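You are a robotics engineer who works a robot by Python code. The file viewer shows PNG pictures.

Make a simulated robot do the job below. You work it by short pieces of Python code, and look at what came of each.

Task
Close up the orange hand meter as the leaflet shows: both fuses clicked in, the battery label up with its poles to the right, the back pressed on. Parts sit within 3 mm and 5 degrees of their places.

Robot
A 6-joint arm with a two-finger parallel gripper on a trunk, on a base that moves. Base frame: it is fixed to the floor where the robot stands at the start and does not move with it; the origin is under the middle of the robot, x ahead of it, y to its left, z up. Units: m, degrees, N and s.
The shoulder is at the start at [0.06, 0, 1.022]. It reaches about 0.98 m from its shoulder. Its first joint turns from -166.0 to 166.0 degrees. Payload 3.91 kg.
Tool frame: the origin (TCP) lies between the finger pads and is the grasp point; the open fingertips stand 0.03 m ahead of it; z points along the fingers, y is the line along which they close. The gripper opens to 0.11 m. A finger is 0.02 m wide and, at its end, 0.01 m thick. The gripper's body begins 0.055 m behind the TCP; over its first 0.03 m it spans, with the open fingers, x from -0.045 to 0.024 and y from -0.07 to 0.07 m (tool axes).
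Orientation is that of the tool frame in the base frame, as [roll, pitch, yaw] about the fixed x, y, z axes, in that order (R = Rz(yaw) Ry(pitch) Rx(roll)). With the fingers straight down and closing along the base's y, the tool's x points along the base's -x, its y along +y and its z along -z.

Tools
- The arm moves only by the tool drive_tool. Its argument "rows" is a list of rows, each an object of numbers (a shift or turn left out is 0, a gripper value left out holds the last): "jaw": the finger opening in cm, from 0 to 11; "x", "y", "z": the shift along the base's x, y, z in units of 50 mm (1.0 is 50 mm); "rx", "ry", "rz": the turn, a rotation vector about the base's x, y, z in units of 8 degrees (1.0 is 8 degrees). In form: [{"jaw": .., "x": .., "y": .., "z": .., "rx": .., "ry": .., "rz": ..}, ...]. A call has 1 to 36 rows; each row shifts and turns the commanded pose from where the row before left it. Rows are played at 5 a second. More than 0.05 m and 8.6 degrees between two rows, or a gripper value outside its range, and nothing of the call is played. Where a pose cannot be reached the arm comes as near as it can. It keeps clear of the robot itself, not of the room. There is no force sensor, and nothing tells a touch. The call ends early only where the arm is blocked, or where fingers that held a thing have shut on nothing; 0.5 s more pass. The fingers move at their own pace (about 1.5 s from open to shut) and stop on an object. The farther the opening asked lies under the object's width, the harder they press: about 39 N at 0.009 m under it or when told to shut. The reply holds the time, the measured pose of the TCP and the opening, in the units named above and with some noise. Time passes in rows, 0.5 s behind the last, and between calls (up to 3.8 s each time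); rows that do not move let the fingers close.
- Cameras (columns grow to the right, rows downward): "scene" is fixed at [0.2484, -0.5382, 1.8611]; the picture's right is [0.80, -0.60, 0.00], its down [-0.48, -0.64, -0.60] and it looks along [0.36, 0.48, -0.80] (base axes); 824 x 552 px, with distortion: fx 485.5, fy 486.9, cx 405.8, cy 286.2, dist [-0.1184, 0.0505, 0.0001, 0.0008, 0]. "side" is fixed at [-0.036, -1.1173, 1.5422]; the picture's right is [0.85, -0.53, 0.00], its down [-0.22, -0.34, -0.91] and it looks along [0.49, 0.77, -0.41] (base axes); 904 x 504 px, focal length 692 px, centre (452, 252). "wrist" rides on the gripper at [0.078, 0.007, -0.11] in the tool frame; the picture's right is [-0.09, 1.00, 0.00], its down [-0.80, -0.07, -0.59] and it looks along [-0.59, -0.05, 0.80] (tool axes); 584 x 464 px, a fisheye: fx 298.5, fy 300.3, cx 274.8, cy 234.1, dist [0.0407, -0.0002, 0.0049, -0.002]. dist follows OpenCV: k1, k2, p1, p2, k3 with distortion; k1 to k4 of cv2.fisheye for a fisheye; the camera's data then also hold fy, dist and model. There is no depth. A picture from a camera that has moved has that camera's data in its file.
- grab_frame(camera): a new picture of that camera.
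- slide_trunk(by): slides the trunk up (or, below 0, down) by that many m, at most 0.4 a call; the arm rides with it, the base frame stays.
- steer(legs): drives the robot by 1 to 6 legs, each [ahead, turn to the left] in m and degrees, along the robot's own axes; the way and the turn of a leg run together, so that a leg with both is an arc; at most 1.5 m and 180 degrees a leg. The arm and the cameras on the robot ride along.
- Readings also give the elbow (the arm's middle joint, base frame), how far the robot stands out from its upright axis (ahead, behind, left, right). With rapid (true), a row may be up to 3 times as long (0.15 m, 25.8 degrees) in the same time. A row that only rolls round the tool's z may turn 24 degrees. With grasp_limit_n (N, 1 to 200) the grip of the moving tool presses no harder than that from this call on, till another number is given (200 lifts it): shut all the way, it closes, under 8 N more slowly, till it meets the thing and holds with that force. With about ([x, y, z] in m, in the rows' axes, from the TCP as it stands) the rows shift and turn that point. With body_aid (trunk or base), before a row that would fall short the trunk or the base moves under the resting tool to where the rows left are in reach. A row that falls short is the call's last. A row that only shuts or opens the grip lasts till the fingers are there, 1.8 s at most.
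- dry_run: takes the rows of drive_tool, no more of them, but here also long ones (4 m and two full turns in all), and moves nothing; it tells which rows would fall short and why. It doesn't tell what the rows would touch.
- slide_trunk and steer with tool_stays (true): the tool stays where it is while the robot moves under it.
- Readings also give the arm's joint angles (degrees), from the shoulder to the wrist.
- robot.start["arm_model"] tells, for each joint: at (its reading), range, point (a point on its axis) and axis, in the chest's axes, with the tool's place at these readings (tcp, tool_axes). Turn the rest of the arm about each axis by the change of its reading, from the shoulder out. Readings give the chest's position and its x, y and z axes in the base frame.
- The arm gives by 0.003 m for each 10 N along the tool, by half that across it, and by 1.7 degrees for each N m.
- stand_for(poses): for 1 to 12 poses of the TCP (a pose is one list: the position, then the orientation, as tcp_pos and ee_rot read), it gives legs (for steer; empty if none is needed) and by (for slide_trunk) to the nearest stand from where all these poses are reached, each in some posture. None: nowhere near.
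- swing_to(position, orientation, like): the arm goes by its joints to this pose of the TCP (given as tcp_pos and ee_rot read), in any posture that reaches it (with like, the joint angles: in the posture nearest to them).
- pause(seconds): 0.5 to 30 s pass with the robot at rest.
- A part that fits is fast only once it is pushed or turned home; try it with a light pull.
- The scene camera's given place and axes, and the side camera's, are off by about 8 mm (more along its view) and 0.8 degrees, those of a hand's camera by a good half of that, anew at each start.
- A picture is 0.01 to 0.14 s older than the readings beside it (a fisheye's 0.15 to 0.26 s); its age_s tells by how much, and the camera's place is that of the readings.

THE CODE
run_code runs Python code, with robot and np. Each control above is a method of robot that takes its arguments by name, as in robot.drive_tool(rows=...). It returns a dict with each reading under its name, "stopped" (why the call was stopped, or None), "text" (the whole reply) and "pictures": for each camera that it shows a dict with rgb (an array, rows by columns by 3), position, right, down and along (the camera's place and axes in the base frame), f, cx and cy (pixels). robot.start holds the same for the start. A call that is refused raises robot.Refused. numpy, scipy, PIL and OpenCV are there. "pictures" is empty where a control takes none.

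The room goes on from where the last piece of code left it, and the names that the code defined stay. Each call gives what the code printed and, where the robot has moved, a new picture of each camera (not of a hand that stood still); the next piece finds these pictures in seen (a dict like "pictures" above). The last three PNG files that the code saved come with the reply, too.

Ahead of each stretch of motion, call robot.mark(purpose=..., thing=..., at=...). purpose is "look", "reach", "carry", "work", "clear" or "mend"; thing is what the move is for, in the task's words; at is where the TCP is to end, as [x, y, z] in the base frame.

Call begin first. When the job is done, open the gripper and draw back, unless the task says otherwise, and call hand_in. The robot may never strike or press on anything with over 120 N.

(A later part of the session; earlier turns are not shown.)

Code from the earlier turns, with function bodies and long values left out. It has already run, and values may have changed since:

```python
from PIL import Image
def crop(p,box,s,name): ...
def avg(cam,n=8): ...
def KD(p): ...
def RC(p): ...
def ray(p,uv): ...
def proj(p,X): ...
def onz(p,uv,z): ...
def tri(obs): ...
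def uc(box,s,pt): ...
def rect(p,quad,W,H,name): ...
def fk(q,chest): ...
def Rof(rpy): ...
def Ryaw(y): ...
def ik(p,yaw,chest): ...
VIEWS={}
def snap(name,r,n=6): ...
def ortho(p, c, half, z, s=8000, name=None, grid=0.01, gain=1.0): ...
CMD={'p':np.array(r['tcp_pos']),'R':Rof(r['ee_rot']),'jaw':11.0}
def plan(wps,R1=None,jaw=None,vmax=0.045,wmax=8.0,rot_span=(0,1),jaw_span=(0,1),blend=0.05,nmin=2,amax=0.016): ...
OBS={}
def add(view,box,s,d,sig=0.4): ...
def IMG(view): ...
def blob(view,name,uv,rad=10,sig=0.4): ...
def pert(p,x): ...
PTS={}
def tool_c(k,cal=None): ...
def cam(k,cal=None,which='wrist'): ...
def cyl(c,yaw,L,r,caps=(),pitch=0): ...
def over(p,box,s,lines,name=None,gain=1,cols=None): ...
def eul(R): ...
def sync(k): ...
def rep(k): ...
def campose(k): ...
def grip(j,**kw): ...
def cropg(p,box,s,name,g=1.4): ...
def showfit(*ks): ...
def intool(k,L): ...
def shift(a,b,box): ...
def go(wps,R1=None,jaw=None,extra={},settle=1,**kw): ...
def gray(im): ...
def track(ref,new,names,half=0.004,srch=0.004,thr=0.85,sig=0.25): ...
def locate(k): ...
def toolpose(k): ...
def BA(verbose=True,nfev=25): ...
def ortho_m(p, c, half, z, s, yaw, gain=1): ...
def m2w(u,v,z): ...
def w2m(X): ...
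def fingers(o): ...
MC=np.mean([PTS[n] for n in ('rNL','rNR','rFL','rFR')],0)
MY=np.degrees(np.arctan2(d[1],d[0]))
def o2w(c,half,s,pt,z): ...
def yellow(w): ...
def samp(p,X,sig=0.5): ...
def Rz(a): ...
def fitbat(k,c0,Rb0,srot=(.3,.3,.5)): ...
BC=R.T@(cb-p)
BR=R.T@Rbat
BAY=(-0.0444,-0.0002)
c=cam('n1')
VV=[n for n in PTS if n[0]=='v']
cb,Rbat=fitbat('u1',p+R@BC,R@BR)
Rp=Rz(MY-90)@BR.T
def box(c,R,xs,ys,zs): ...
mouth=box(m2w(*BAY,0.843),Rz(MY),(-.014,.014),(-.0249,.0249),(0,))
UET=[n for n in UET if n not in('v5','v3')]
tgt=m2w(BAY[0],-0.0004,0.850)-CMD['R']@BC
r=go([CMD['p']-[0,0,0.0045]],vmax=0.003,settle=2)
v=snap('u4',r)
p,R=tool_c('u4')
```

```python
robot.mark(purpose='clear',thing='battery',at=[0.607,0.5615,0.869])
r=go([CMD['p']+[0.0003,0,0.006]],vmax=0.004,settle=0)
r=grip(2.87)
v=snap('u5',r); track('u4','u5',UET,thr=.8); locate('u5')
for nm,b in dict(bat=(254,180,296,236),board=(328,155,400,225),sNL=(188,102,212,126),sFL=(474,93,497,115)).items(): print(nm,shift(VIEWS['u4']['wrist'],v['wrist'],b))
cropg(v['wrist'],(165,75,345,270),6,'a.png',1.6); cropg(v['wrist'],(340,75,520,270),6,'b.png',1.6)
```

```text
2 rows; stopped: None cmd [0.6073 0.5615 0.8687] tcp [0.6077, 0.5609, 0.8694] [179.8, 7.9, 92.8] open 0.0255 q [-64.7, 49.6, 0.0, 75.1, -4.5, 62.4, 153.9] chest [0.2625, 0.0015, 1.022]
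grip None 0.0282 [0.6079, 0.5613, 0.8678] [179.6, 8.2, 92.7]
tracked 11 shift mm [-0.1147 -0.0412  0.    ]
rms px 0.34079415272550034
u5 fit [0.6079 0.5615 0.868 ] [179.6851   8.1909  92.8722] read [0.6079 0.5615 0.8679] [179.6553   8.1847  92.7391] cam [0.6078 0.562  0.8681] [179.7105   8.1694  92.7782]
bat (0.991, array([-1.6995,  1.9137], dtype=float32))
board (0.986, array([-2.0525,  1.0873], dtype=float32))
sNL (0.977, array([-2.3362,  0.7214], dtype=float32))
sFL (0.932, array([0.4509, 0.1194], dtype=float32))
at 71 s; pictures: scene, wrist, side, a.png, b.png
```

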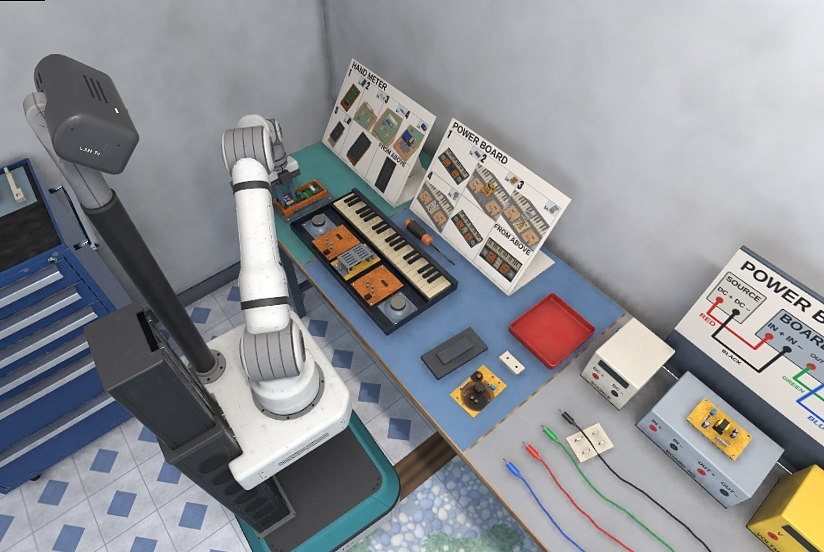

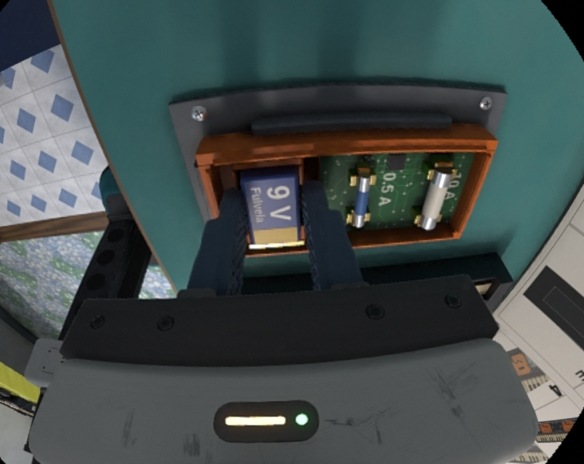

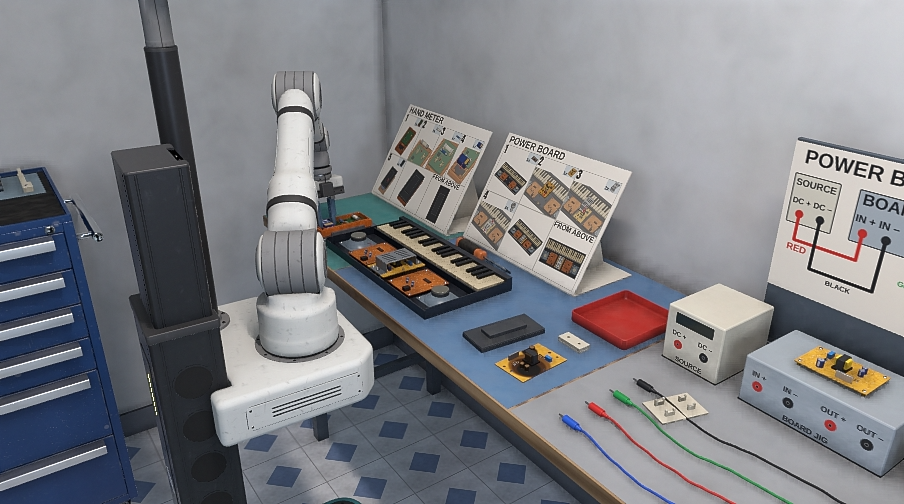

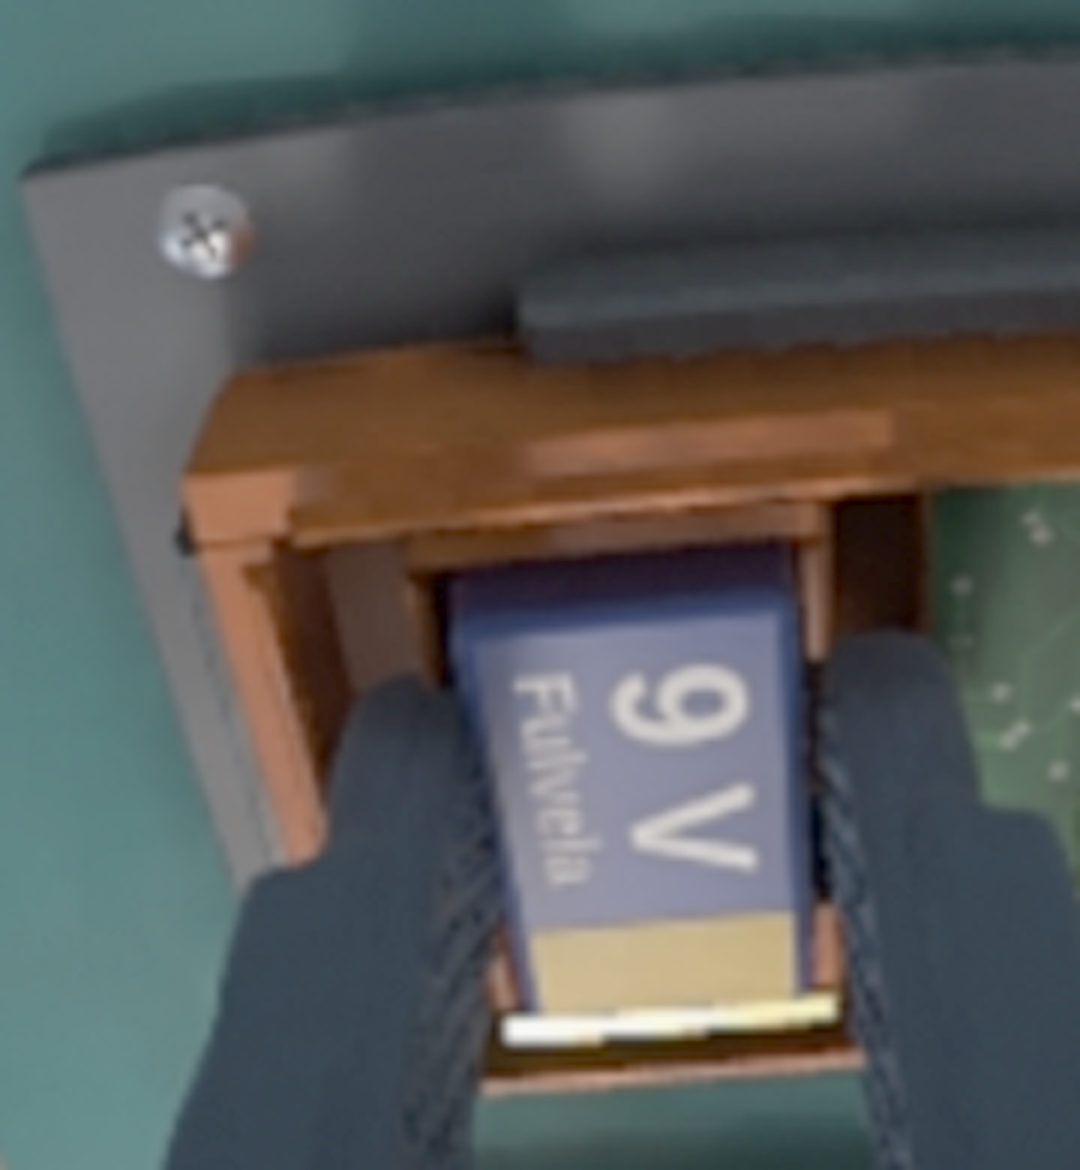

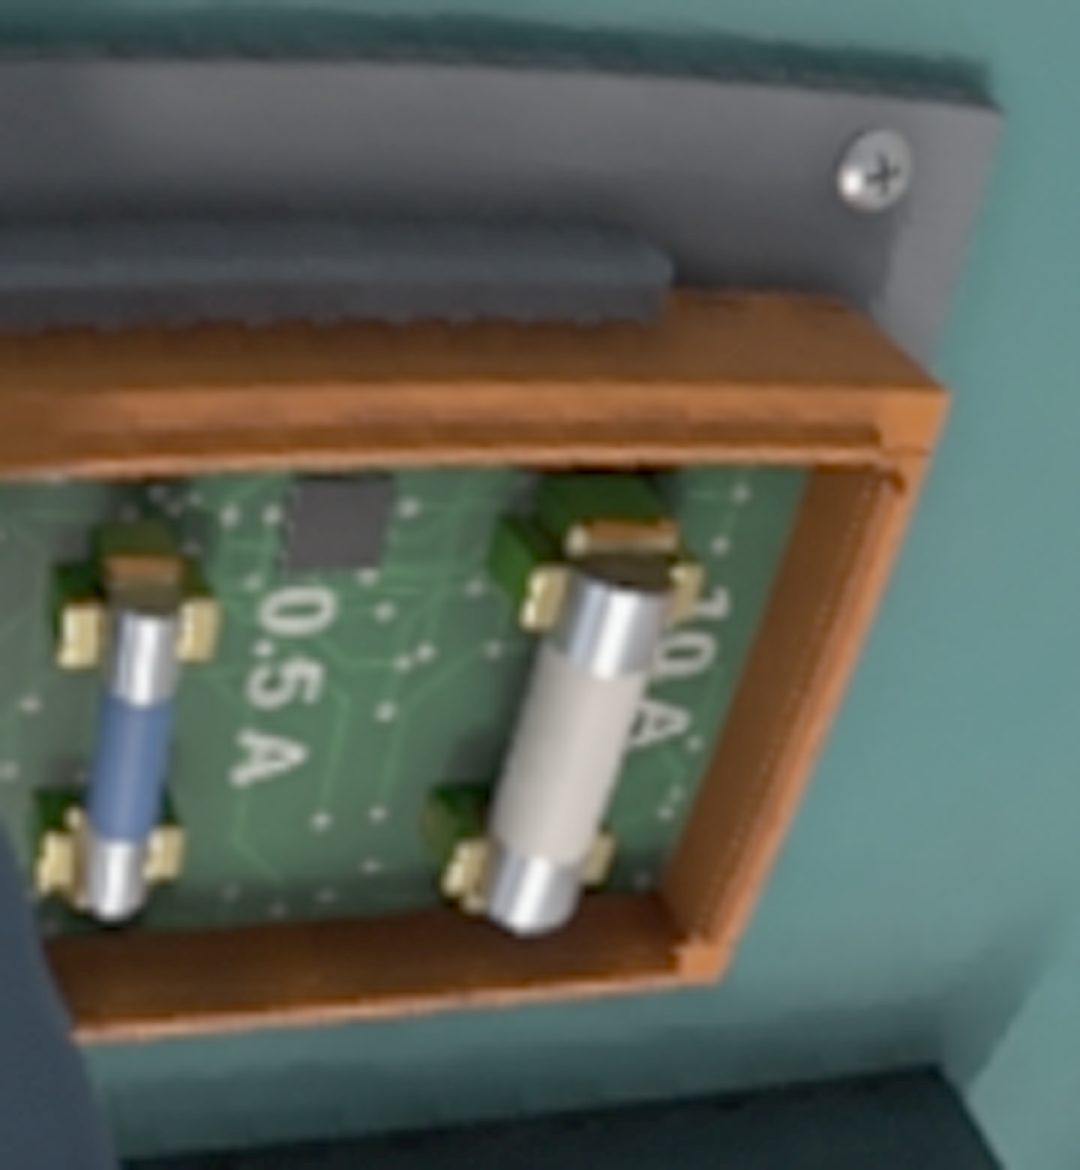

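```python
sync('u5'); p0=CMD['p']
robot.mark(purpose='clear',thing='battery',at=[p0[0],p0[1],0.93])
r=go([p0+[-0.0008,-0.0003,0.004],p0+[-0.0008,-0.0003,0.062]],vmax=0.014,blend=0.002,settle=1)
v=snap('u6',r); track('u1','u6',UET+['v1'],thr=.8); locate('u6')
cb,Rbat=fitbat('u6',m2w(*BAY,0.8492),Rz(MY-90),(2,2,2)); print(w2m(cb)*1000,eul(Rbat))
cropg(v['wrist'],(185,50,460,200),5,'a.png',1.5)
Image.fromarray(ortho_m(cam('u6'),MC,(.095,.06),0.8435,6000,MY,1.4)).save('b.png')
```

```text
sync: actual-cmd [ 0.6075 -0.0235 -0.6638] [-0.2373 -0.0842 -0.0635]
9 rows; stopped: None cmd [0.6071 0.5612 0.93  ] tcp [0.6036, 0.5617, 0.9313] [179.6, 8.2, 92.7] open 0.0282 q [-65.0, 45.2, 0.0, 73.3, -4.5, 68.7, 153.8] chest [0.2627, 0.0015, 1.0222]
tracked 15 shift mm [-2.0816 -0.0711  0.    ]
rms px 0.24956924930940072
u6 fit [0.6063 0.5616 0.93  ] [179.6015   8.1645  92.7888] read [0.6038 0.5621 0.9311] [179.5835   8.1487  92.7197] cam [0.6042 0.5629 0.9305] [179.567    8.0975  92.7394]
fit [ 0.2266 -0.2629 -0.0758] [-0.1326  0.0238  0.0207] rms 0.1343303014104376
[-44.188   -0.4748 849.1242] [ -0.1326   0.0238 -86.8574]
at 73 s; pictures: scene, wrist, side, a.png, b.png
```

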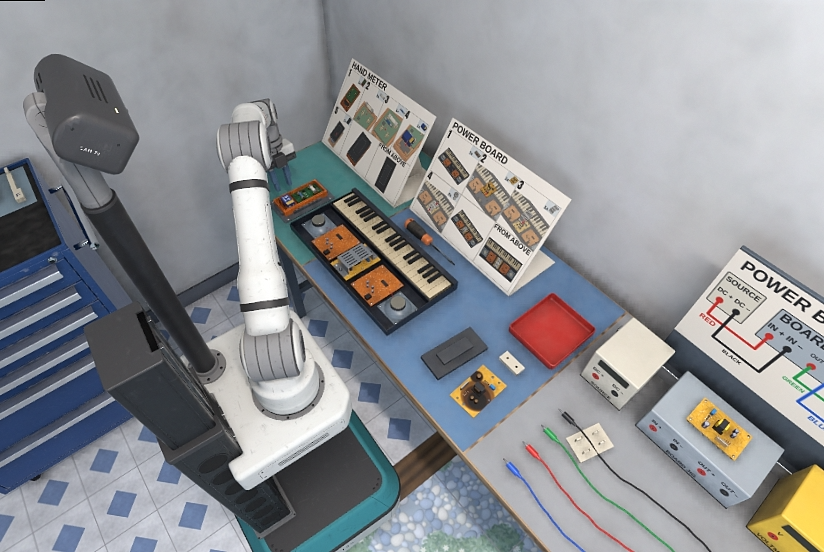

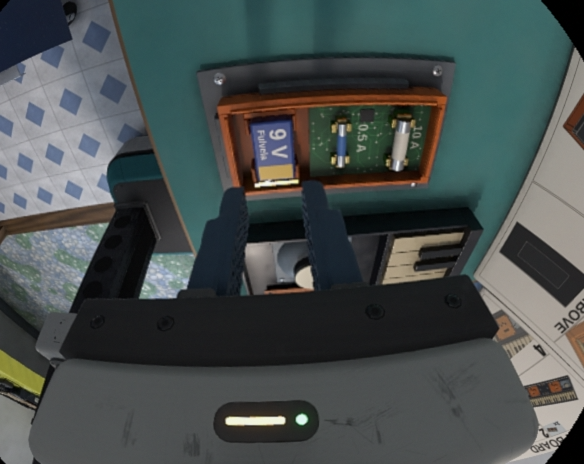

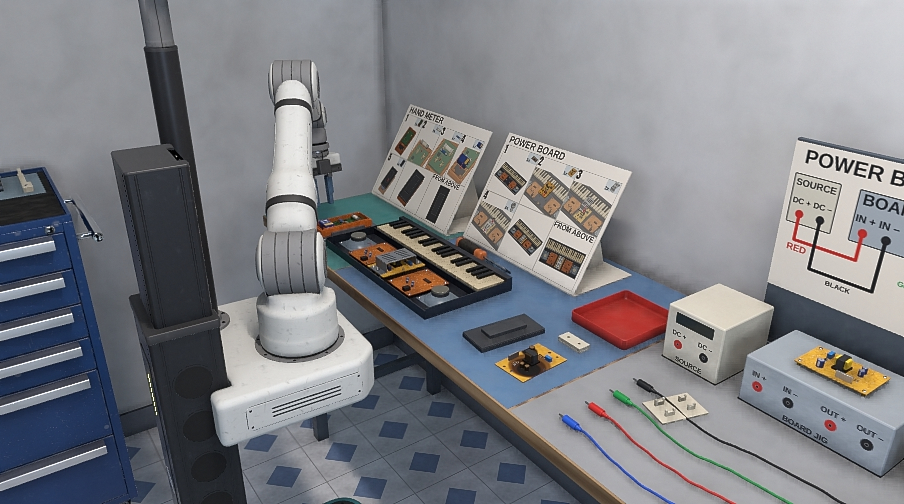

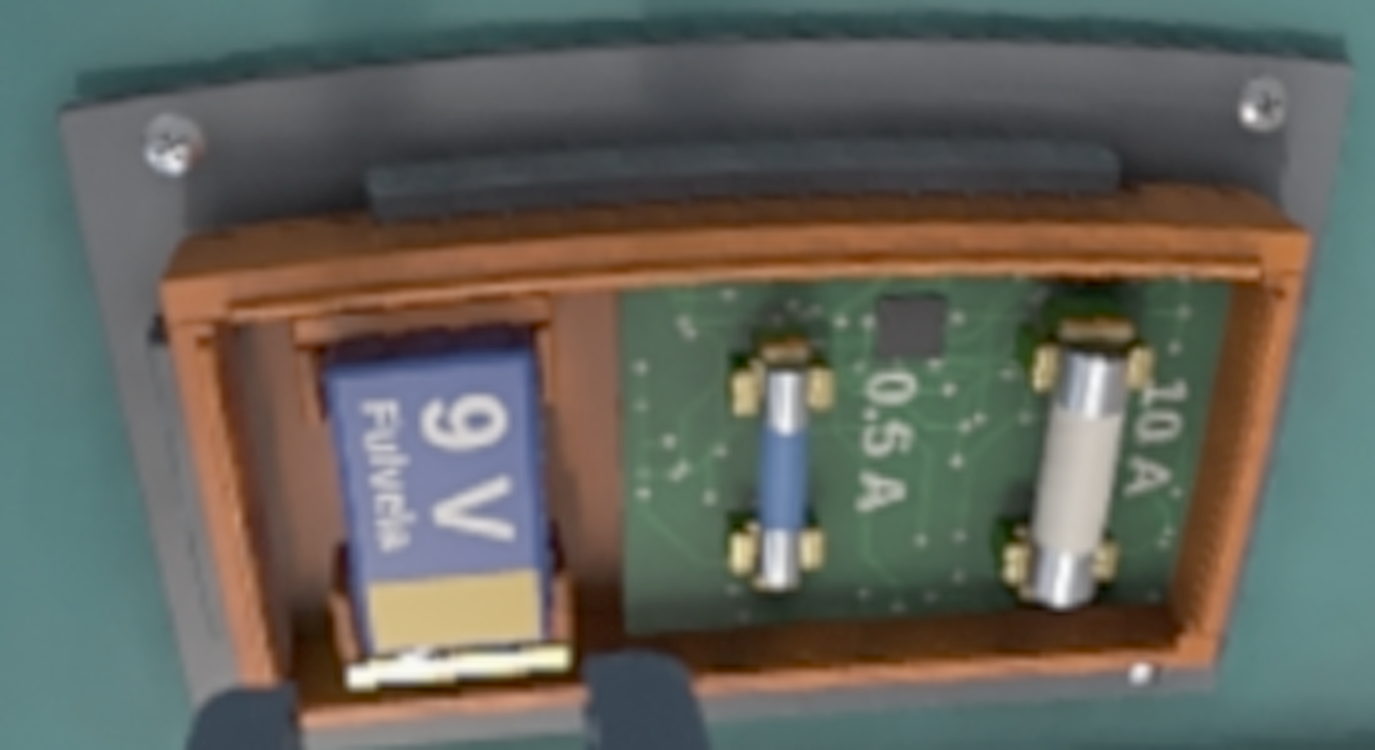

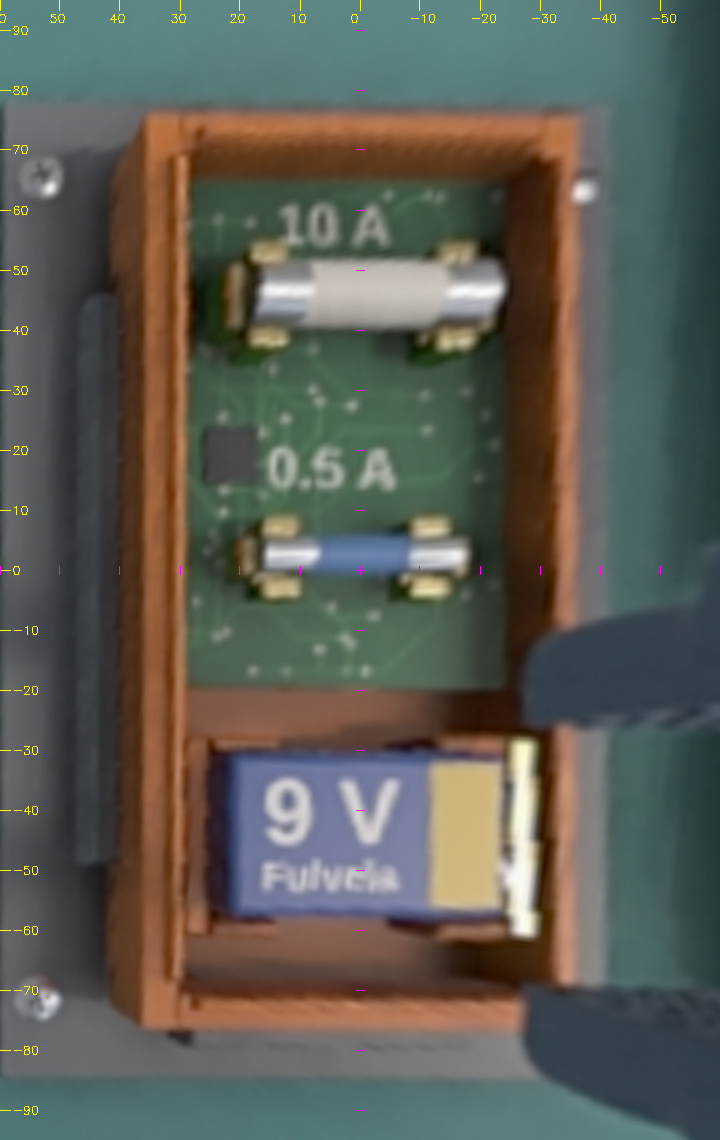

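```python
X,e=tri([(cam('n1'),uc((225,125),9,(501,894))),(cam('t1'),uc((0,40),7,(221,638))),(cam('u5'),uc((340,75),6,(567,748)))]); print('white seated',w2m(X)*1000,e)
for k,bx,s,d in [('u6',(185,50),5,dict(sNL=(171,143),sFL=(1266,103),pNL=(60,110))),('u5',(165,75),6,dict(sNL=(203,233),pNL=(18,181))),('u5',(340,75),6,dict(sFL=(882,174)))]:
    for n,pt in d.items(): print(k,n,w2m(onz(cam(k),[uc(bx,s,pt)],PTS[n][2])[0])*1000,w2m(PTS[n])*1000)
KC=np.array([0.6965,-0.1375,0.831]); KY=-2.4
sync('u6')
wps=[(0.65,0.42,0.975),(KC[0],KC[1],0.975),(KC[0],KC[1],0.915)]
rows,_,_=plan(wps,Ryaw(180+KY),5.2,blend=0.08,rot_span=(0,.9)); dr=robot.dry_run(rows=rows)['text']; print(dr)
if 'every row is in reach' in dr:
    robot.mark(purpose='reach',thing='back',at=[KC[0],KC[1],0.915])
    r=go(wps,Ryaw(180+KY),5.2,blend=0.08,rot_span=(0,.9),settle=2)
    v=snap('k1',r)
    cropg(v['wrist'],(170,10,390,290),4.4,'a.png',1.5)
    Image.fromarray(ortho_m(cam('k1'),KC,(.095,.055),KC[2],6000,KY,1.5)).save('b.png')
    cropg(v['side'],(450,260,560,360),11,'c.png',1.5)
```

```text
white seated [ 45.3453  -1.2423 843.7298] [array([-0.2, -0.3]), array([-0.4,  0.4]), array([-0.2, -0.3])]
u6 sNL [-75.0138  49.2048 824.9686] [-75.5223  49.327  824.9686]
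u6 sFL [ 76.5351  48.5133 824.9655] [ 75.4387  48.683  824.9655]
u6 pNL [-89.1393  55.8417 823.4503] [-90.1044  55.9041 823.4503]
u5 sNL [-75.1864  48.8112 824.9686] [-75.5223  49.327  824.9686]
u5 pNL [-89.8558  55.483  823.4503] [-90.1044  55.9041 823.4503]
u5 sFL [ 76.7631  48.2819 824.9655] [ 75.4387  48.683  824.9655]
sync: actual-cmd [-0.8599  0.4015 -0.0147] [ 0.0304 -0.0814 -0.0714]
every row is in reach
22 rows; stopped: None cmd [ 0.6965 -0.1375  0.915 ] tcp [0.696, -0.1386, 0.9154] [-179.8, -0.2, 177.4] open 0.0525 q [19.8, 16.2, 0.0, 127.2, -0.3, 36.7, -17.4] chest [0.2629, 0.0015, 1.0222]
at 77 s; pictures: scene, wrist, side, a.png, b.png, c.png
```

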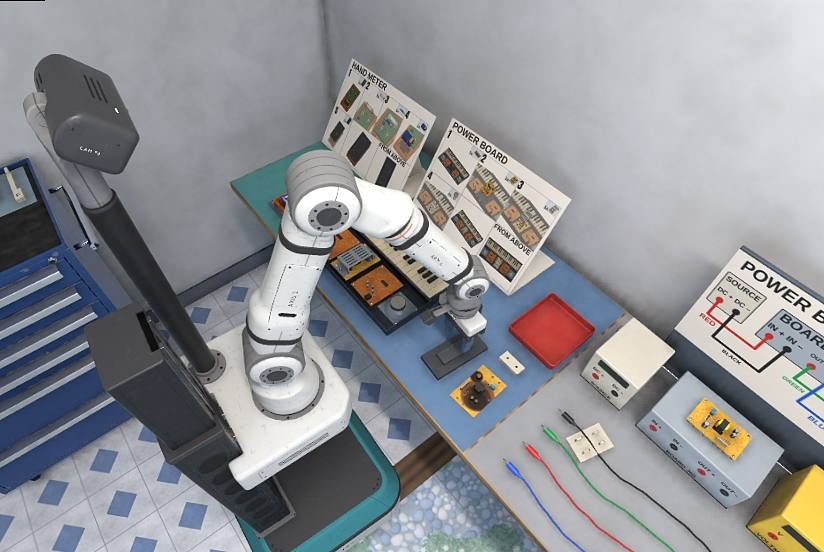

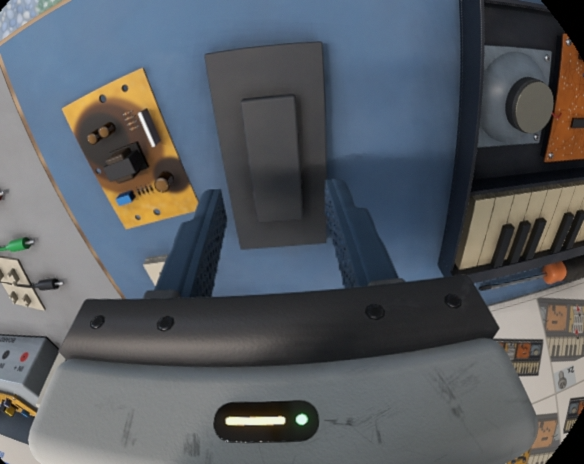

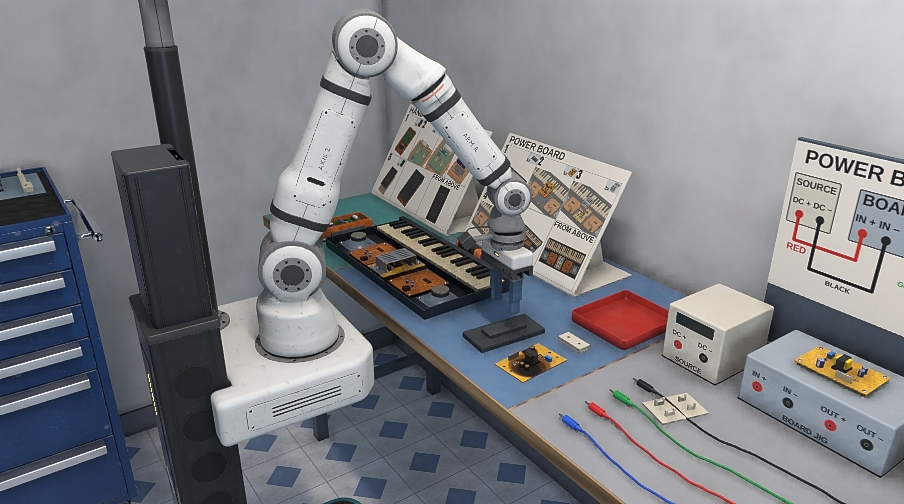

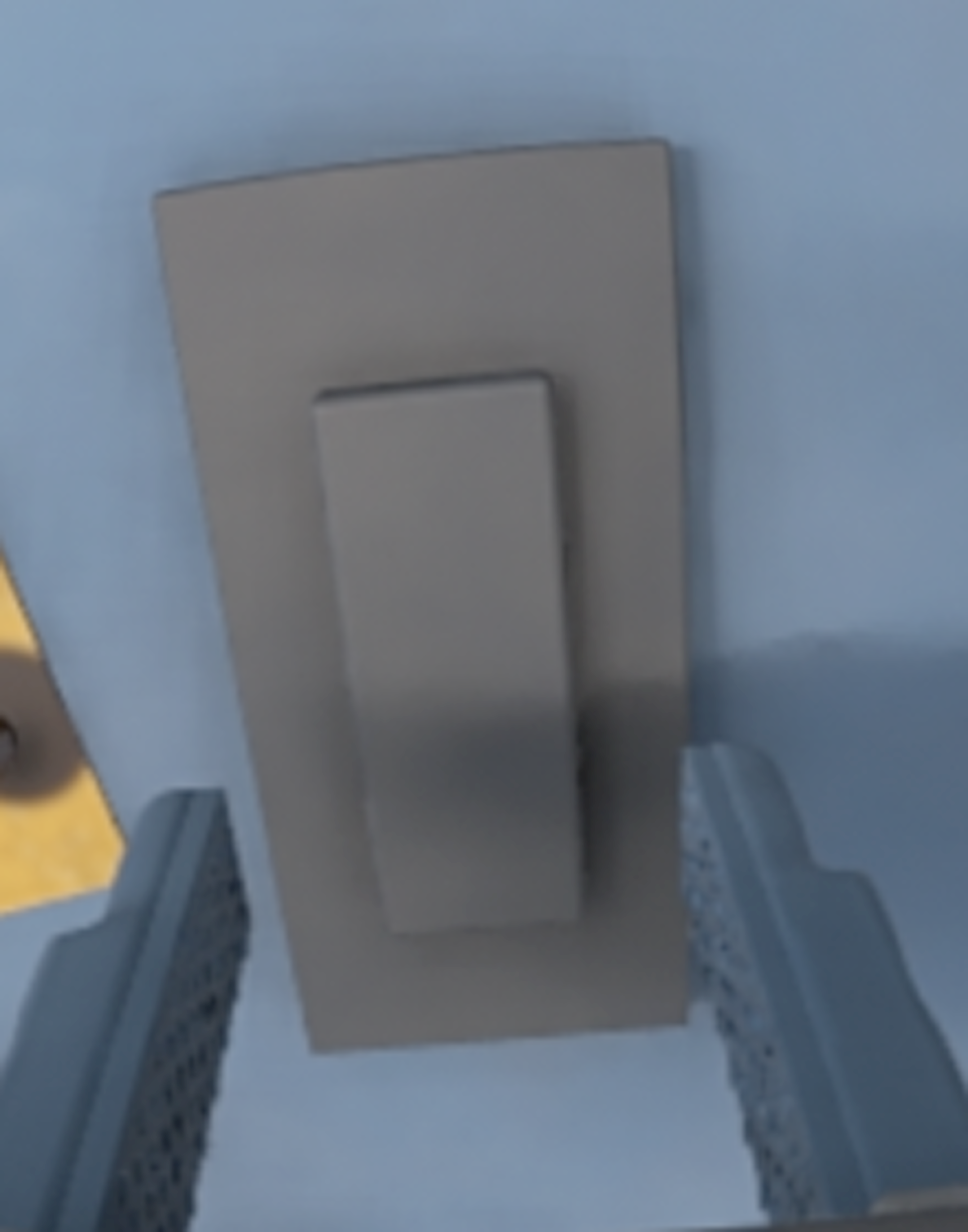

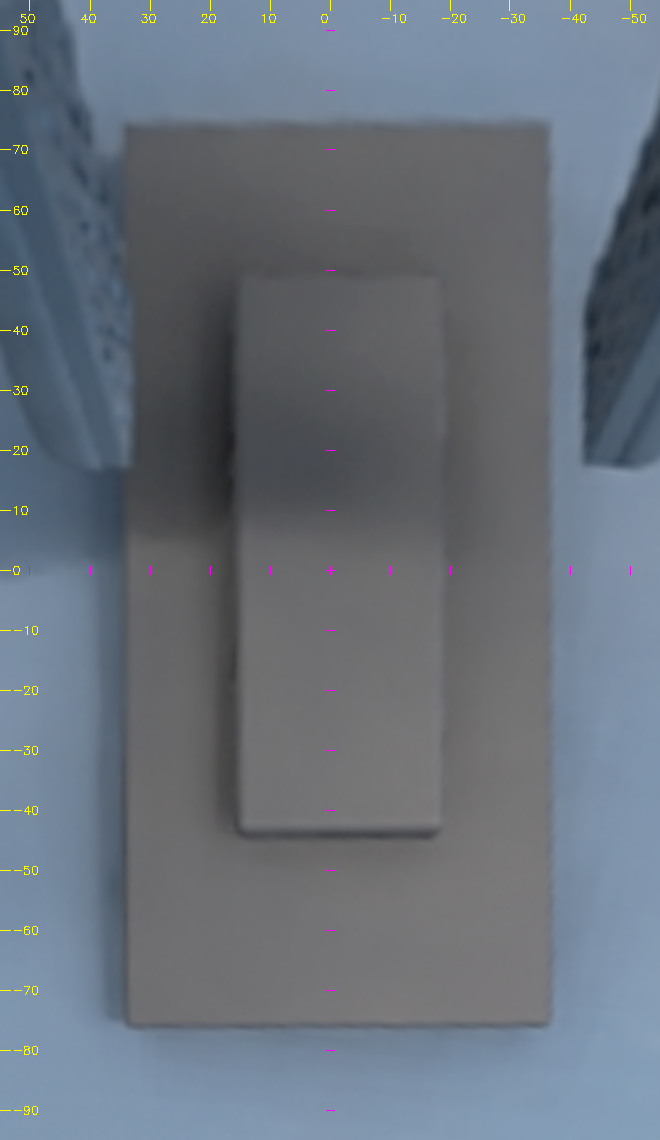

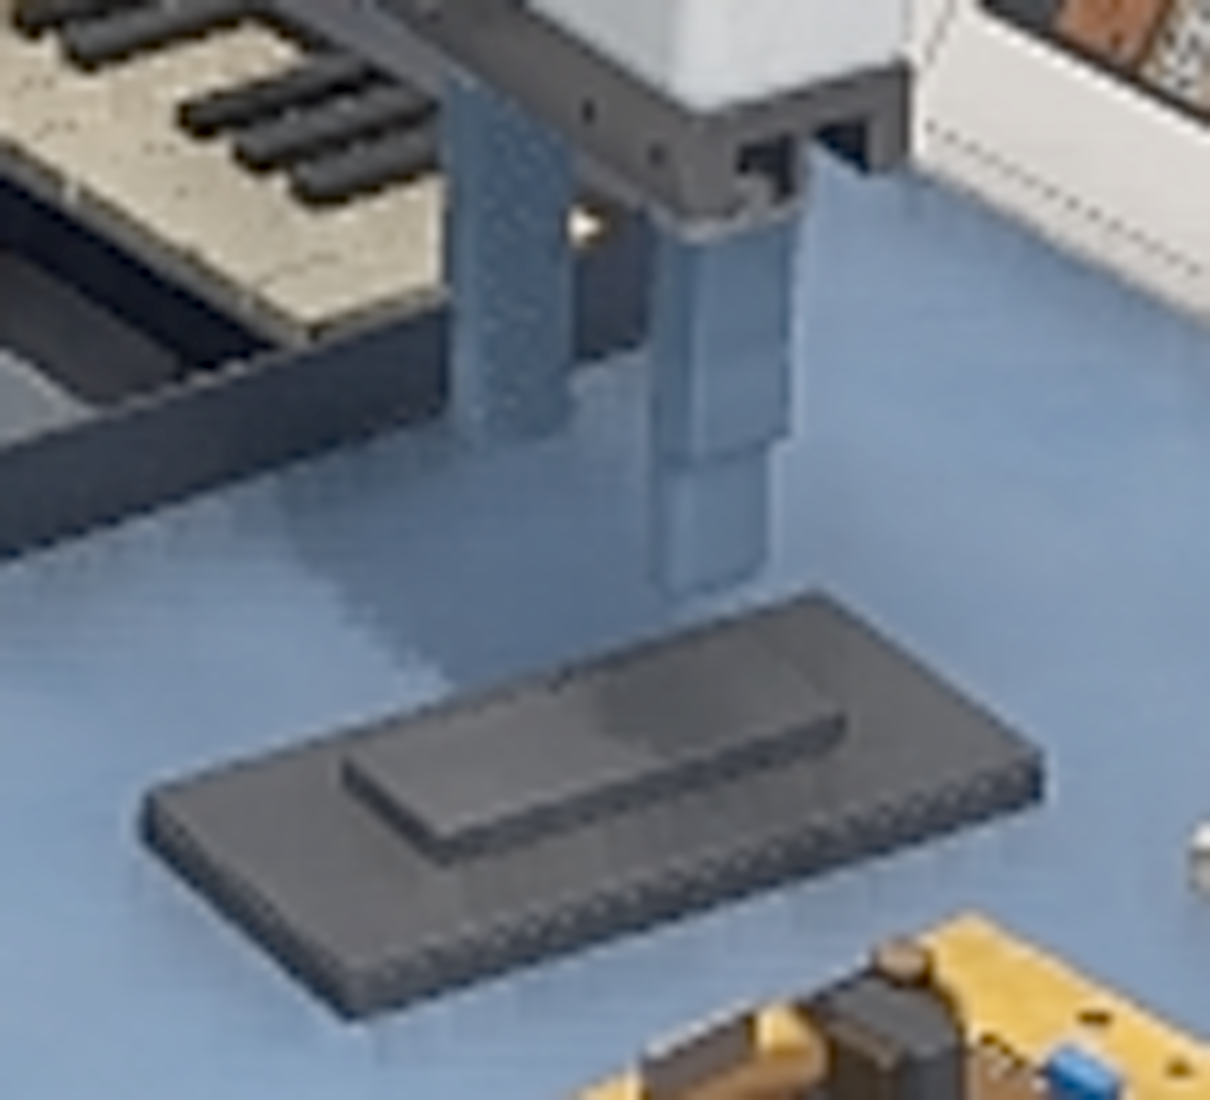

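```python
KC=KC+Rz(KY)@[-0.0006,-0.00125,0]
sync('k1')
robot.mark(purpose='reach',thing='back',at=[KC[0],KC[1],0.862])
r=go([(KC[0],KC[1],0.862)],Ryaw(180+KY),4.6,vmax=0.018,settle=1)
v=snap('k2',r,4)
def backmask(k):
    im=ortho_m(cam(k),KC+Rz(KY)@[-0.06,0,0],(.03,.055),KC[2],3000,KY).astype(int)[30:,30:]
    return (im[...,2]-im[...,0])<14
a,b=backmask('k1'),backmask('k2'); iou=(a&b).sum()/(a|b).sum(); print('overlap',iou)
if iou>0.9:
    r=grip(0,grasp_limit_n=60); v=snap('k3',r)
    Image.fromarray(np.hstack([ortho_m(cam(k),KC,(.095,.055),KC[2],6000,KY,1.5) for k in ('k2','k3')])).save('b.png')
    cropg(v['side'],(450,270,560,360),11,'c.png',1.5)
```

```text
sync: actual-cmd [-0.4681 -1.1141  0.4478] [-0.2101  0.2099 -0.1214]
7 rows; stopped: None cmd [ 0.6958 -0.1387  0.862 ] tcp [0.6963, -0.1373, 0.8618] [179.8, 0.1, 177.5] open 0.0464 q [20.2, 22.9, 0.0, 128.9, 0.5, 28.2, -18.4] chest [0.2626, 0.0017, 1.0223]
overlap 0.9271321869029008
grip None 0.0327 [0.6963, -0.1376, 0.862] [179.8, 0.0, 177.5]
at 80 s; pictures: scene, wrist, side, b.png, c.png
```

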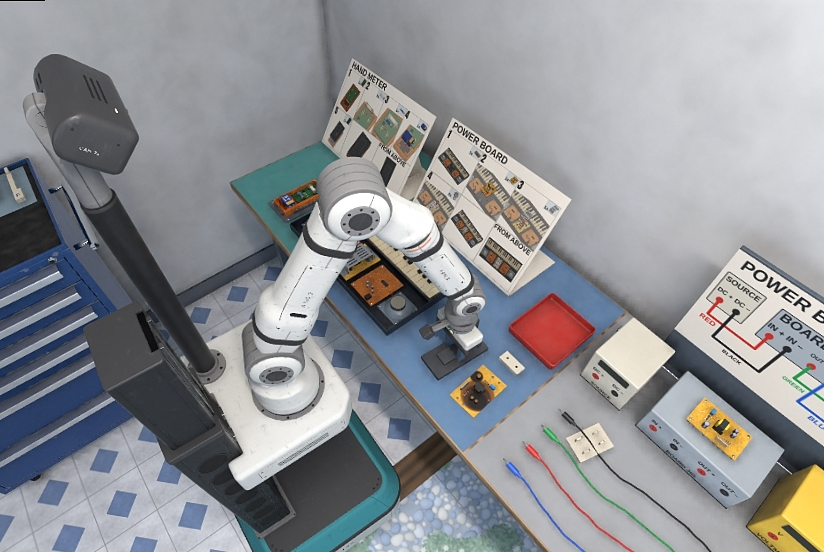

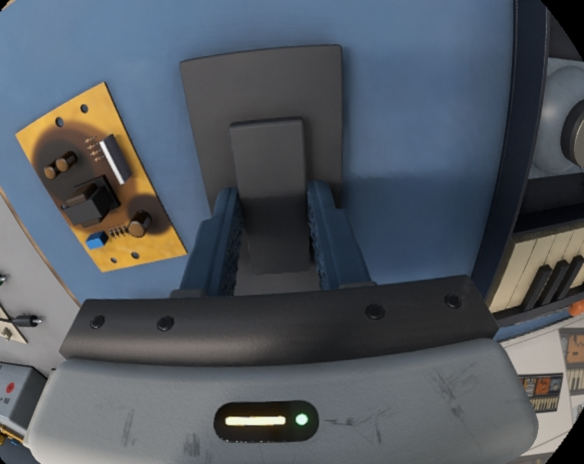

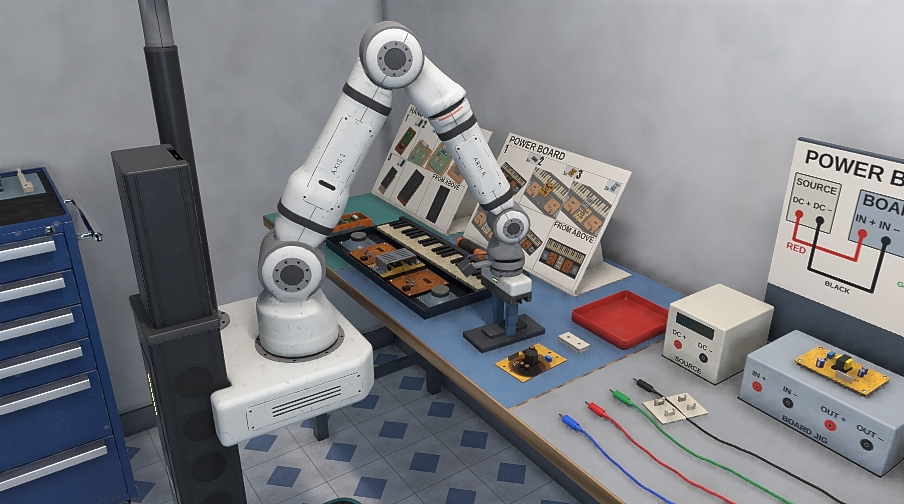

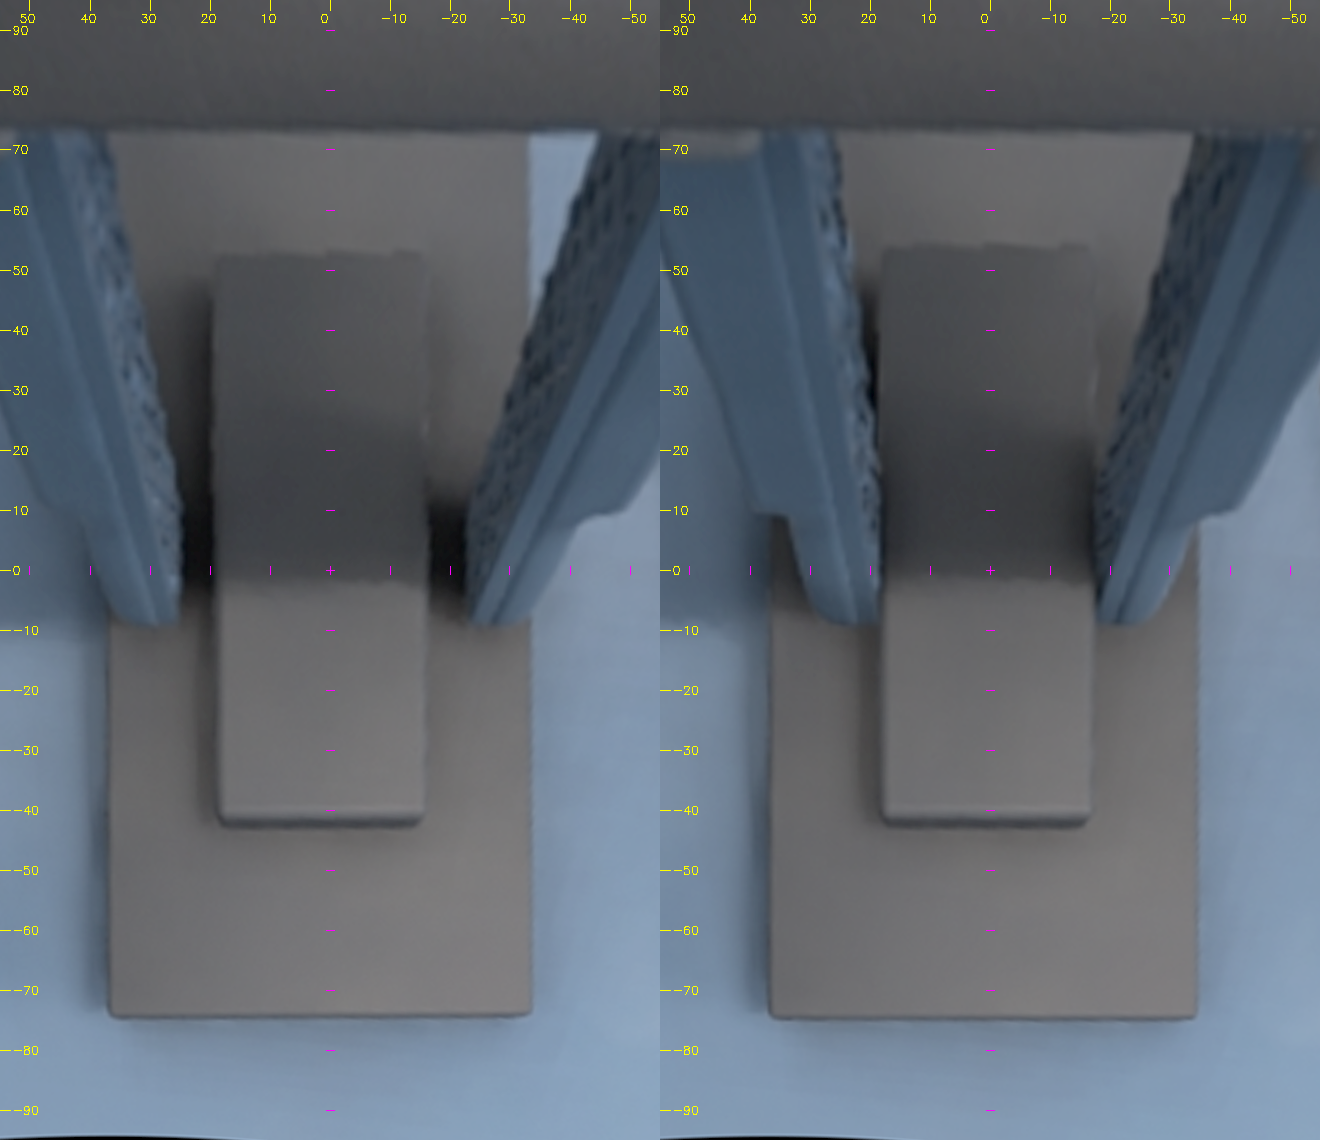

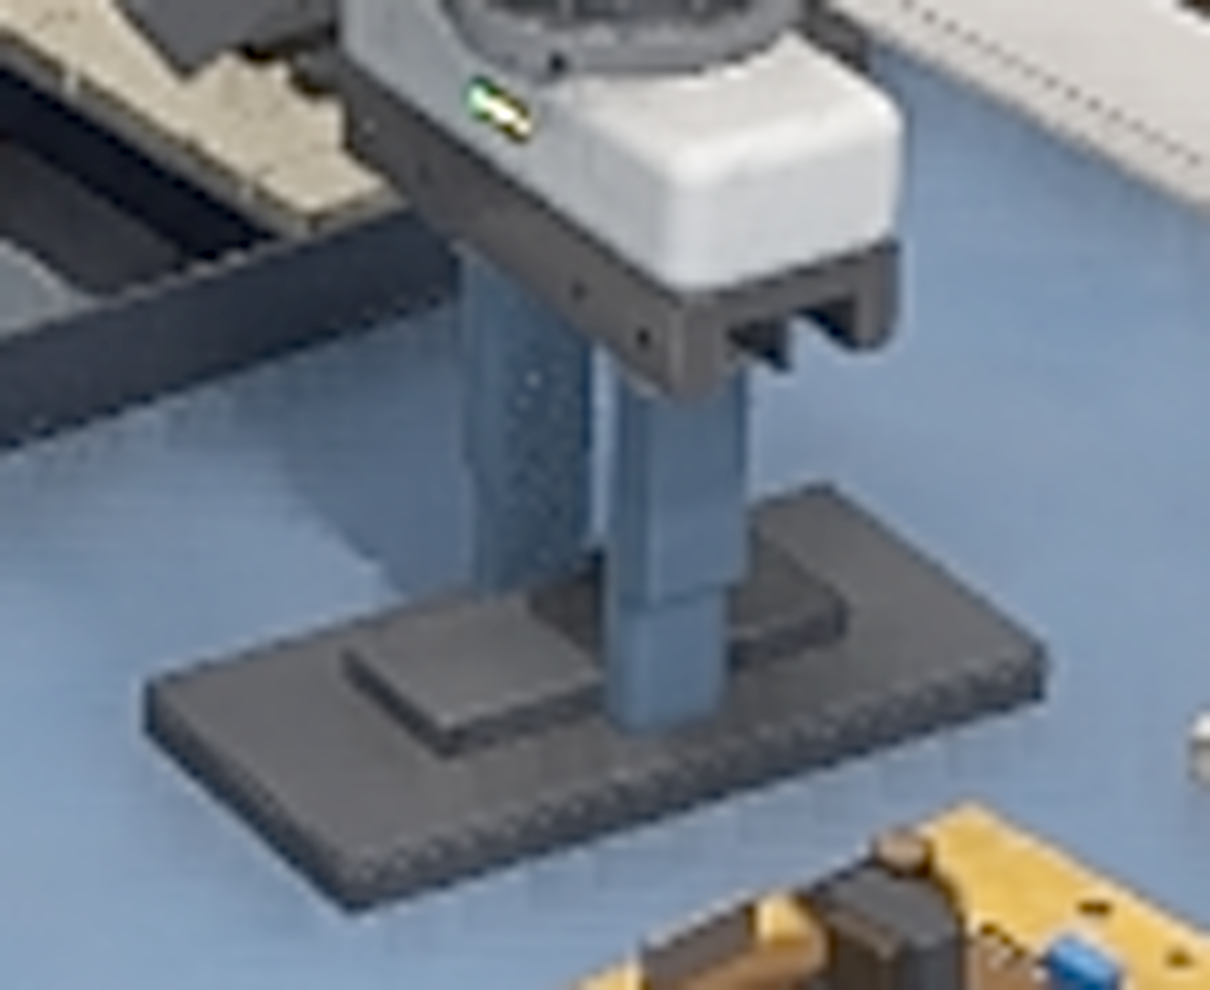

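```python
p,R=tool_c('k3'); KT=R.T@(KC+Rz(KY)@[-0.0749+0.0759,0.0012,0]-p); KR=R.T@Rz(KY-0.15); print(KT,eul(KR))
Rk=Rz(MY)@KR.T; tgt=m2w(0,0,0.854)-Rk@KT; print(tgt,eul(Rk))
sync('k3'); p0=CMD['p']
wps=[(p0[0],p0[1],0.99),(tgt[0],tgt[1],0.99),(tgt[0],tgt[1],0.91)]
rows,_,_=plan(wps,Rk,blend=0.07,rot_span=(.1,.9)); dr=robot.dry_run(rows=rows)['text']; print(dr)
if 'every row is in reach' in dr:
    robot.mark(purpose='carry',thing='back',at=[tgt[0],tgt[1],0.91])
    r=go(wps,Rk,blend=0.07,rot_span=(.1,.9),settle=2)
    v=snap('l1',r)
    cropg(v['wrist'],(150,10,390,230),5,'a.png',1.6)
    cropg(v['scene'],(260,140,350,230),11,'b.png',1.4)
    cropg(v['side'],(305,170,390,245),12,'c.png',1.4)
```

```text
[-0.0009  0.0002  0.031 ] [ 179.7999    0.0186 -179.9272]
[0.6506 0.5575 0.885 ] [ 179.7999   -0.0183 -176.8052]
sync: actual-cmd [0.1692 0.8742 0.0076] [ 0.2007  0.0098 -0.0771]
every row is in reach
25 rows; stopped: None cmd [0.6506 0.5575 0.91  ] tcp [0.6506, 0.5547, 0.9099] [179.7, -0.1, -176.6] open 0.0327 q [-59.6, 45.0, 0.0, 76.8, 0.1, 58.1, 55.8] chest [0.2628, 0.0015, 1.0222]
at 85 s; pictures: scene, wrist, side, a.png, b.png, c.png
```

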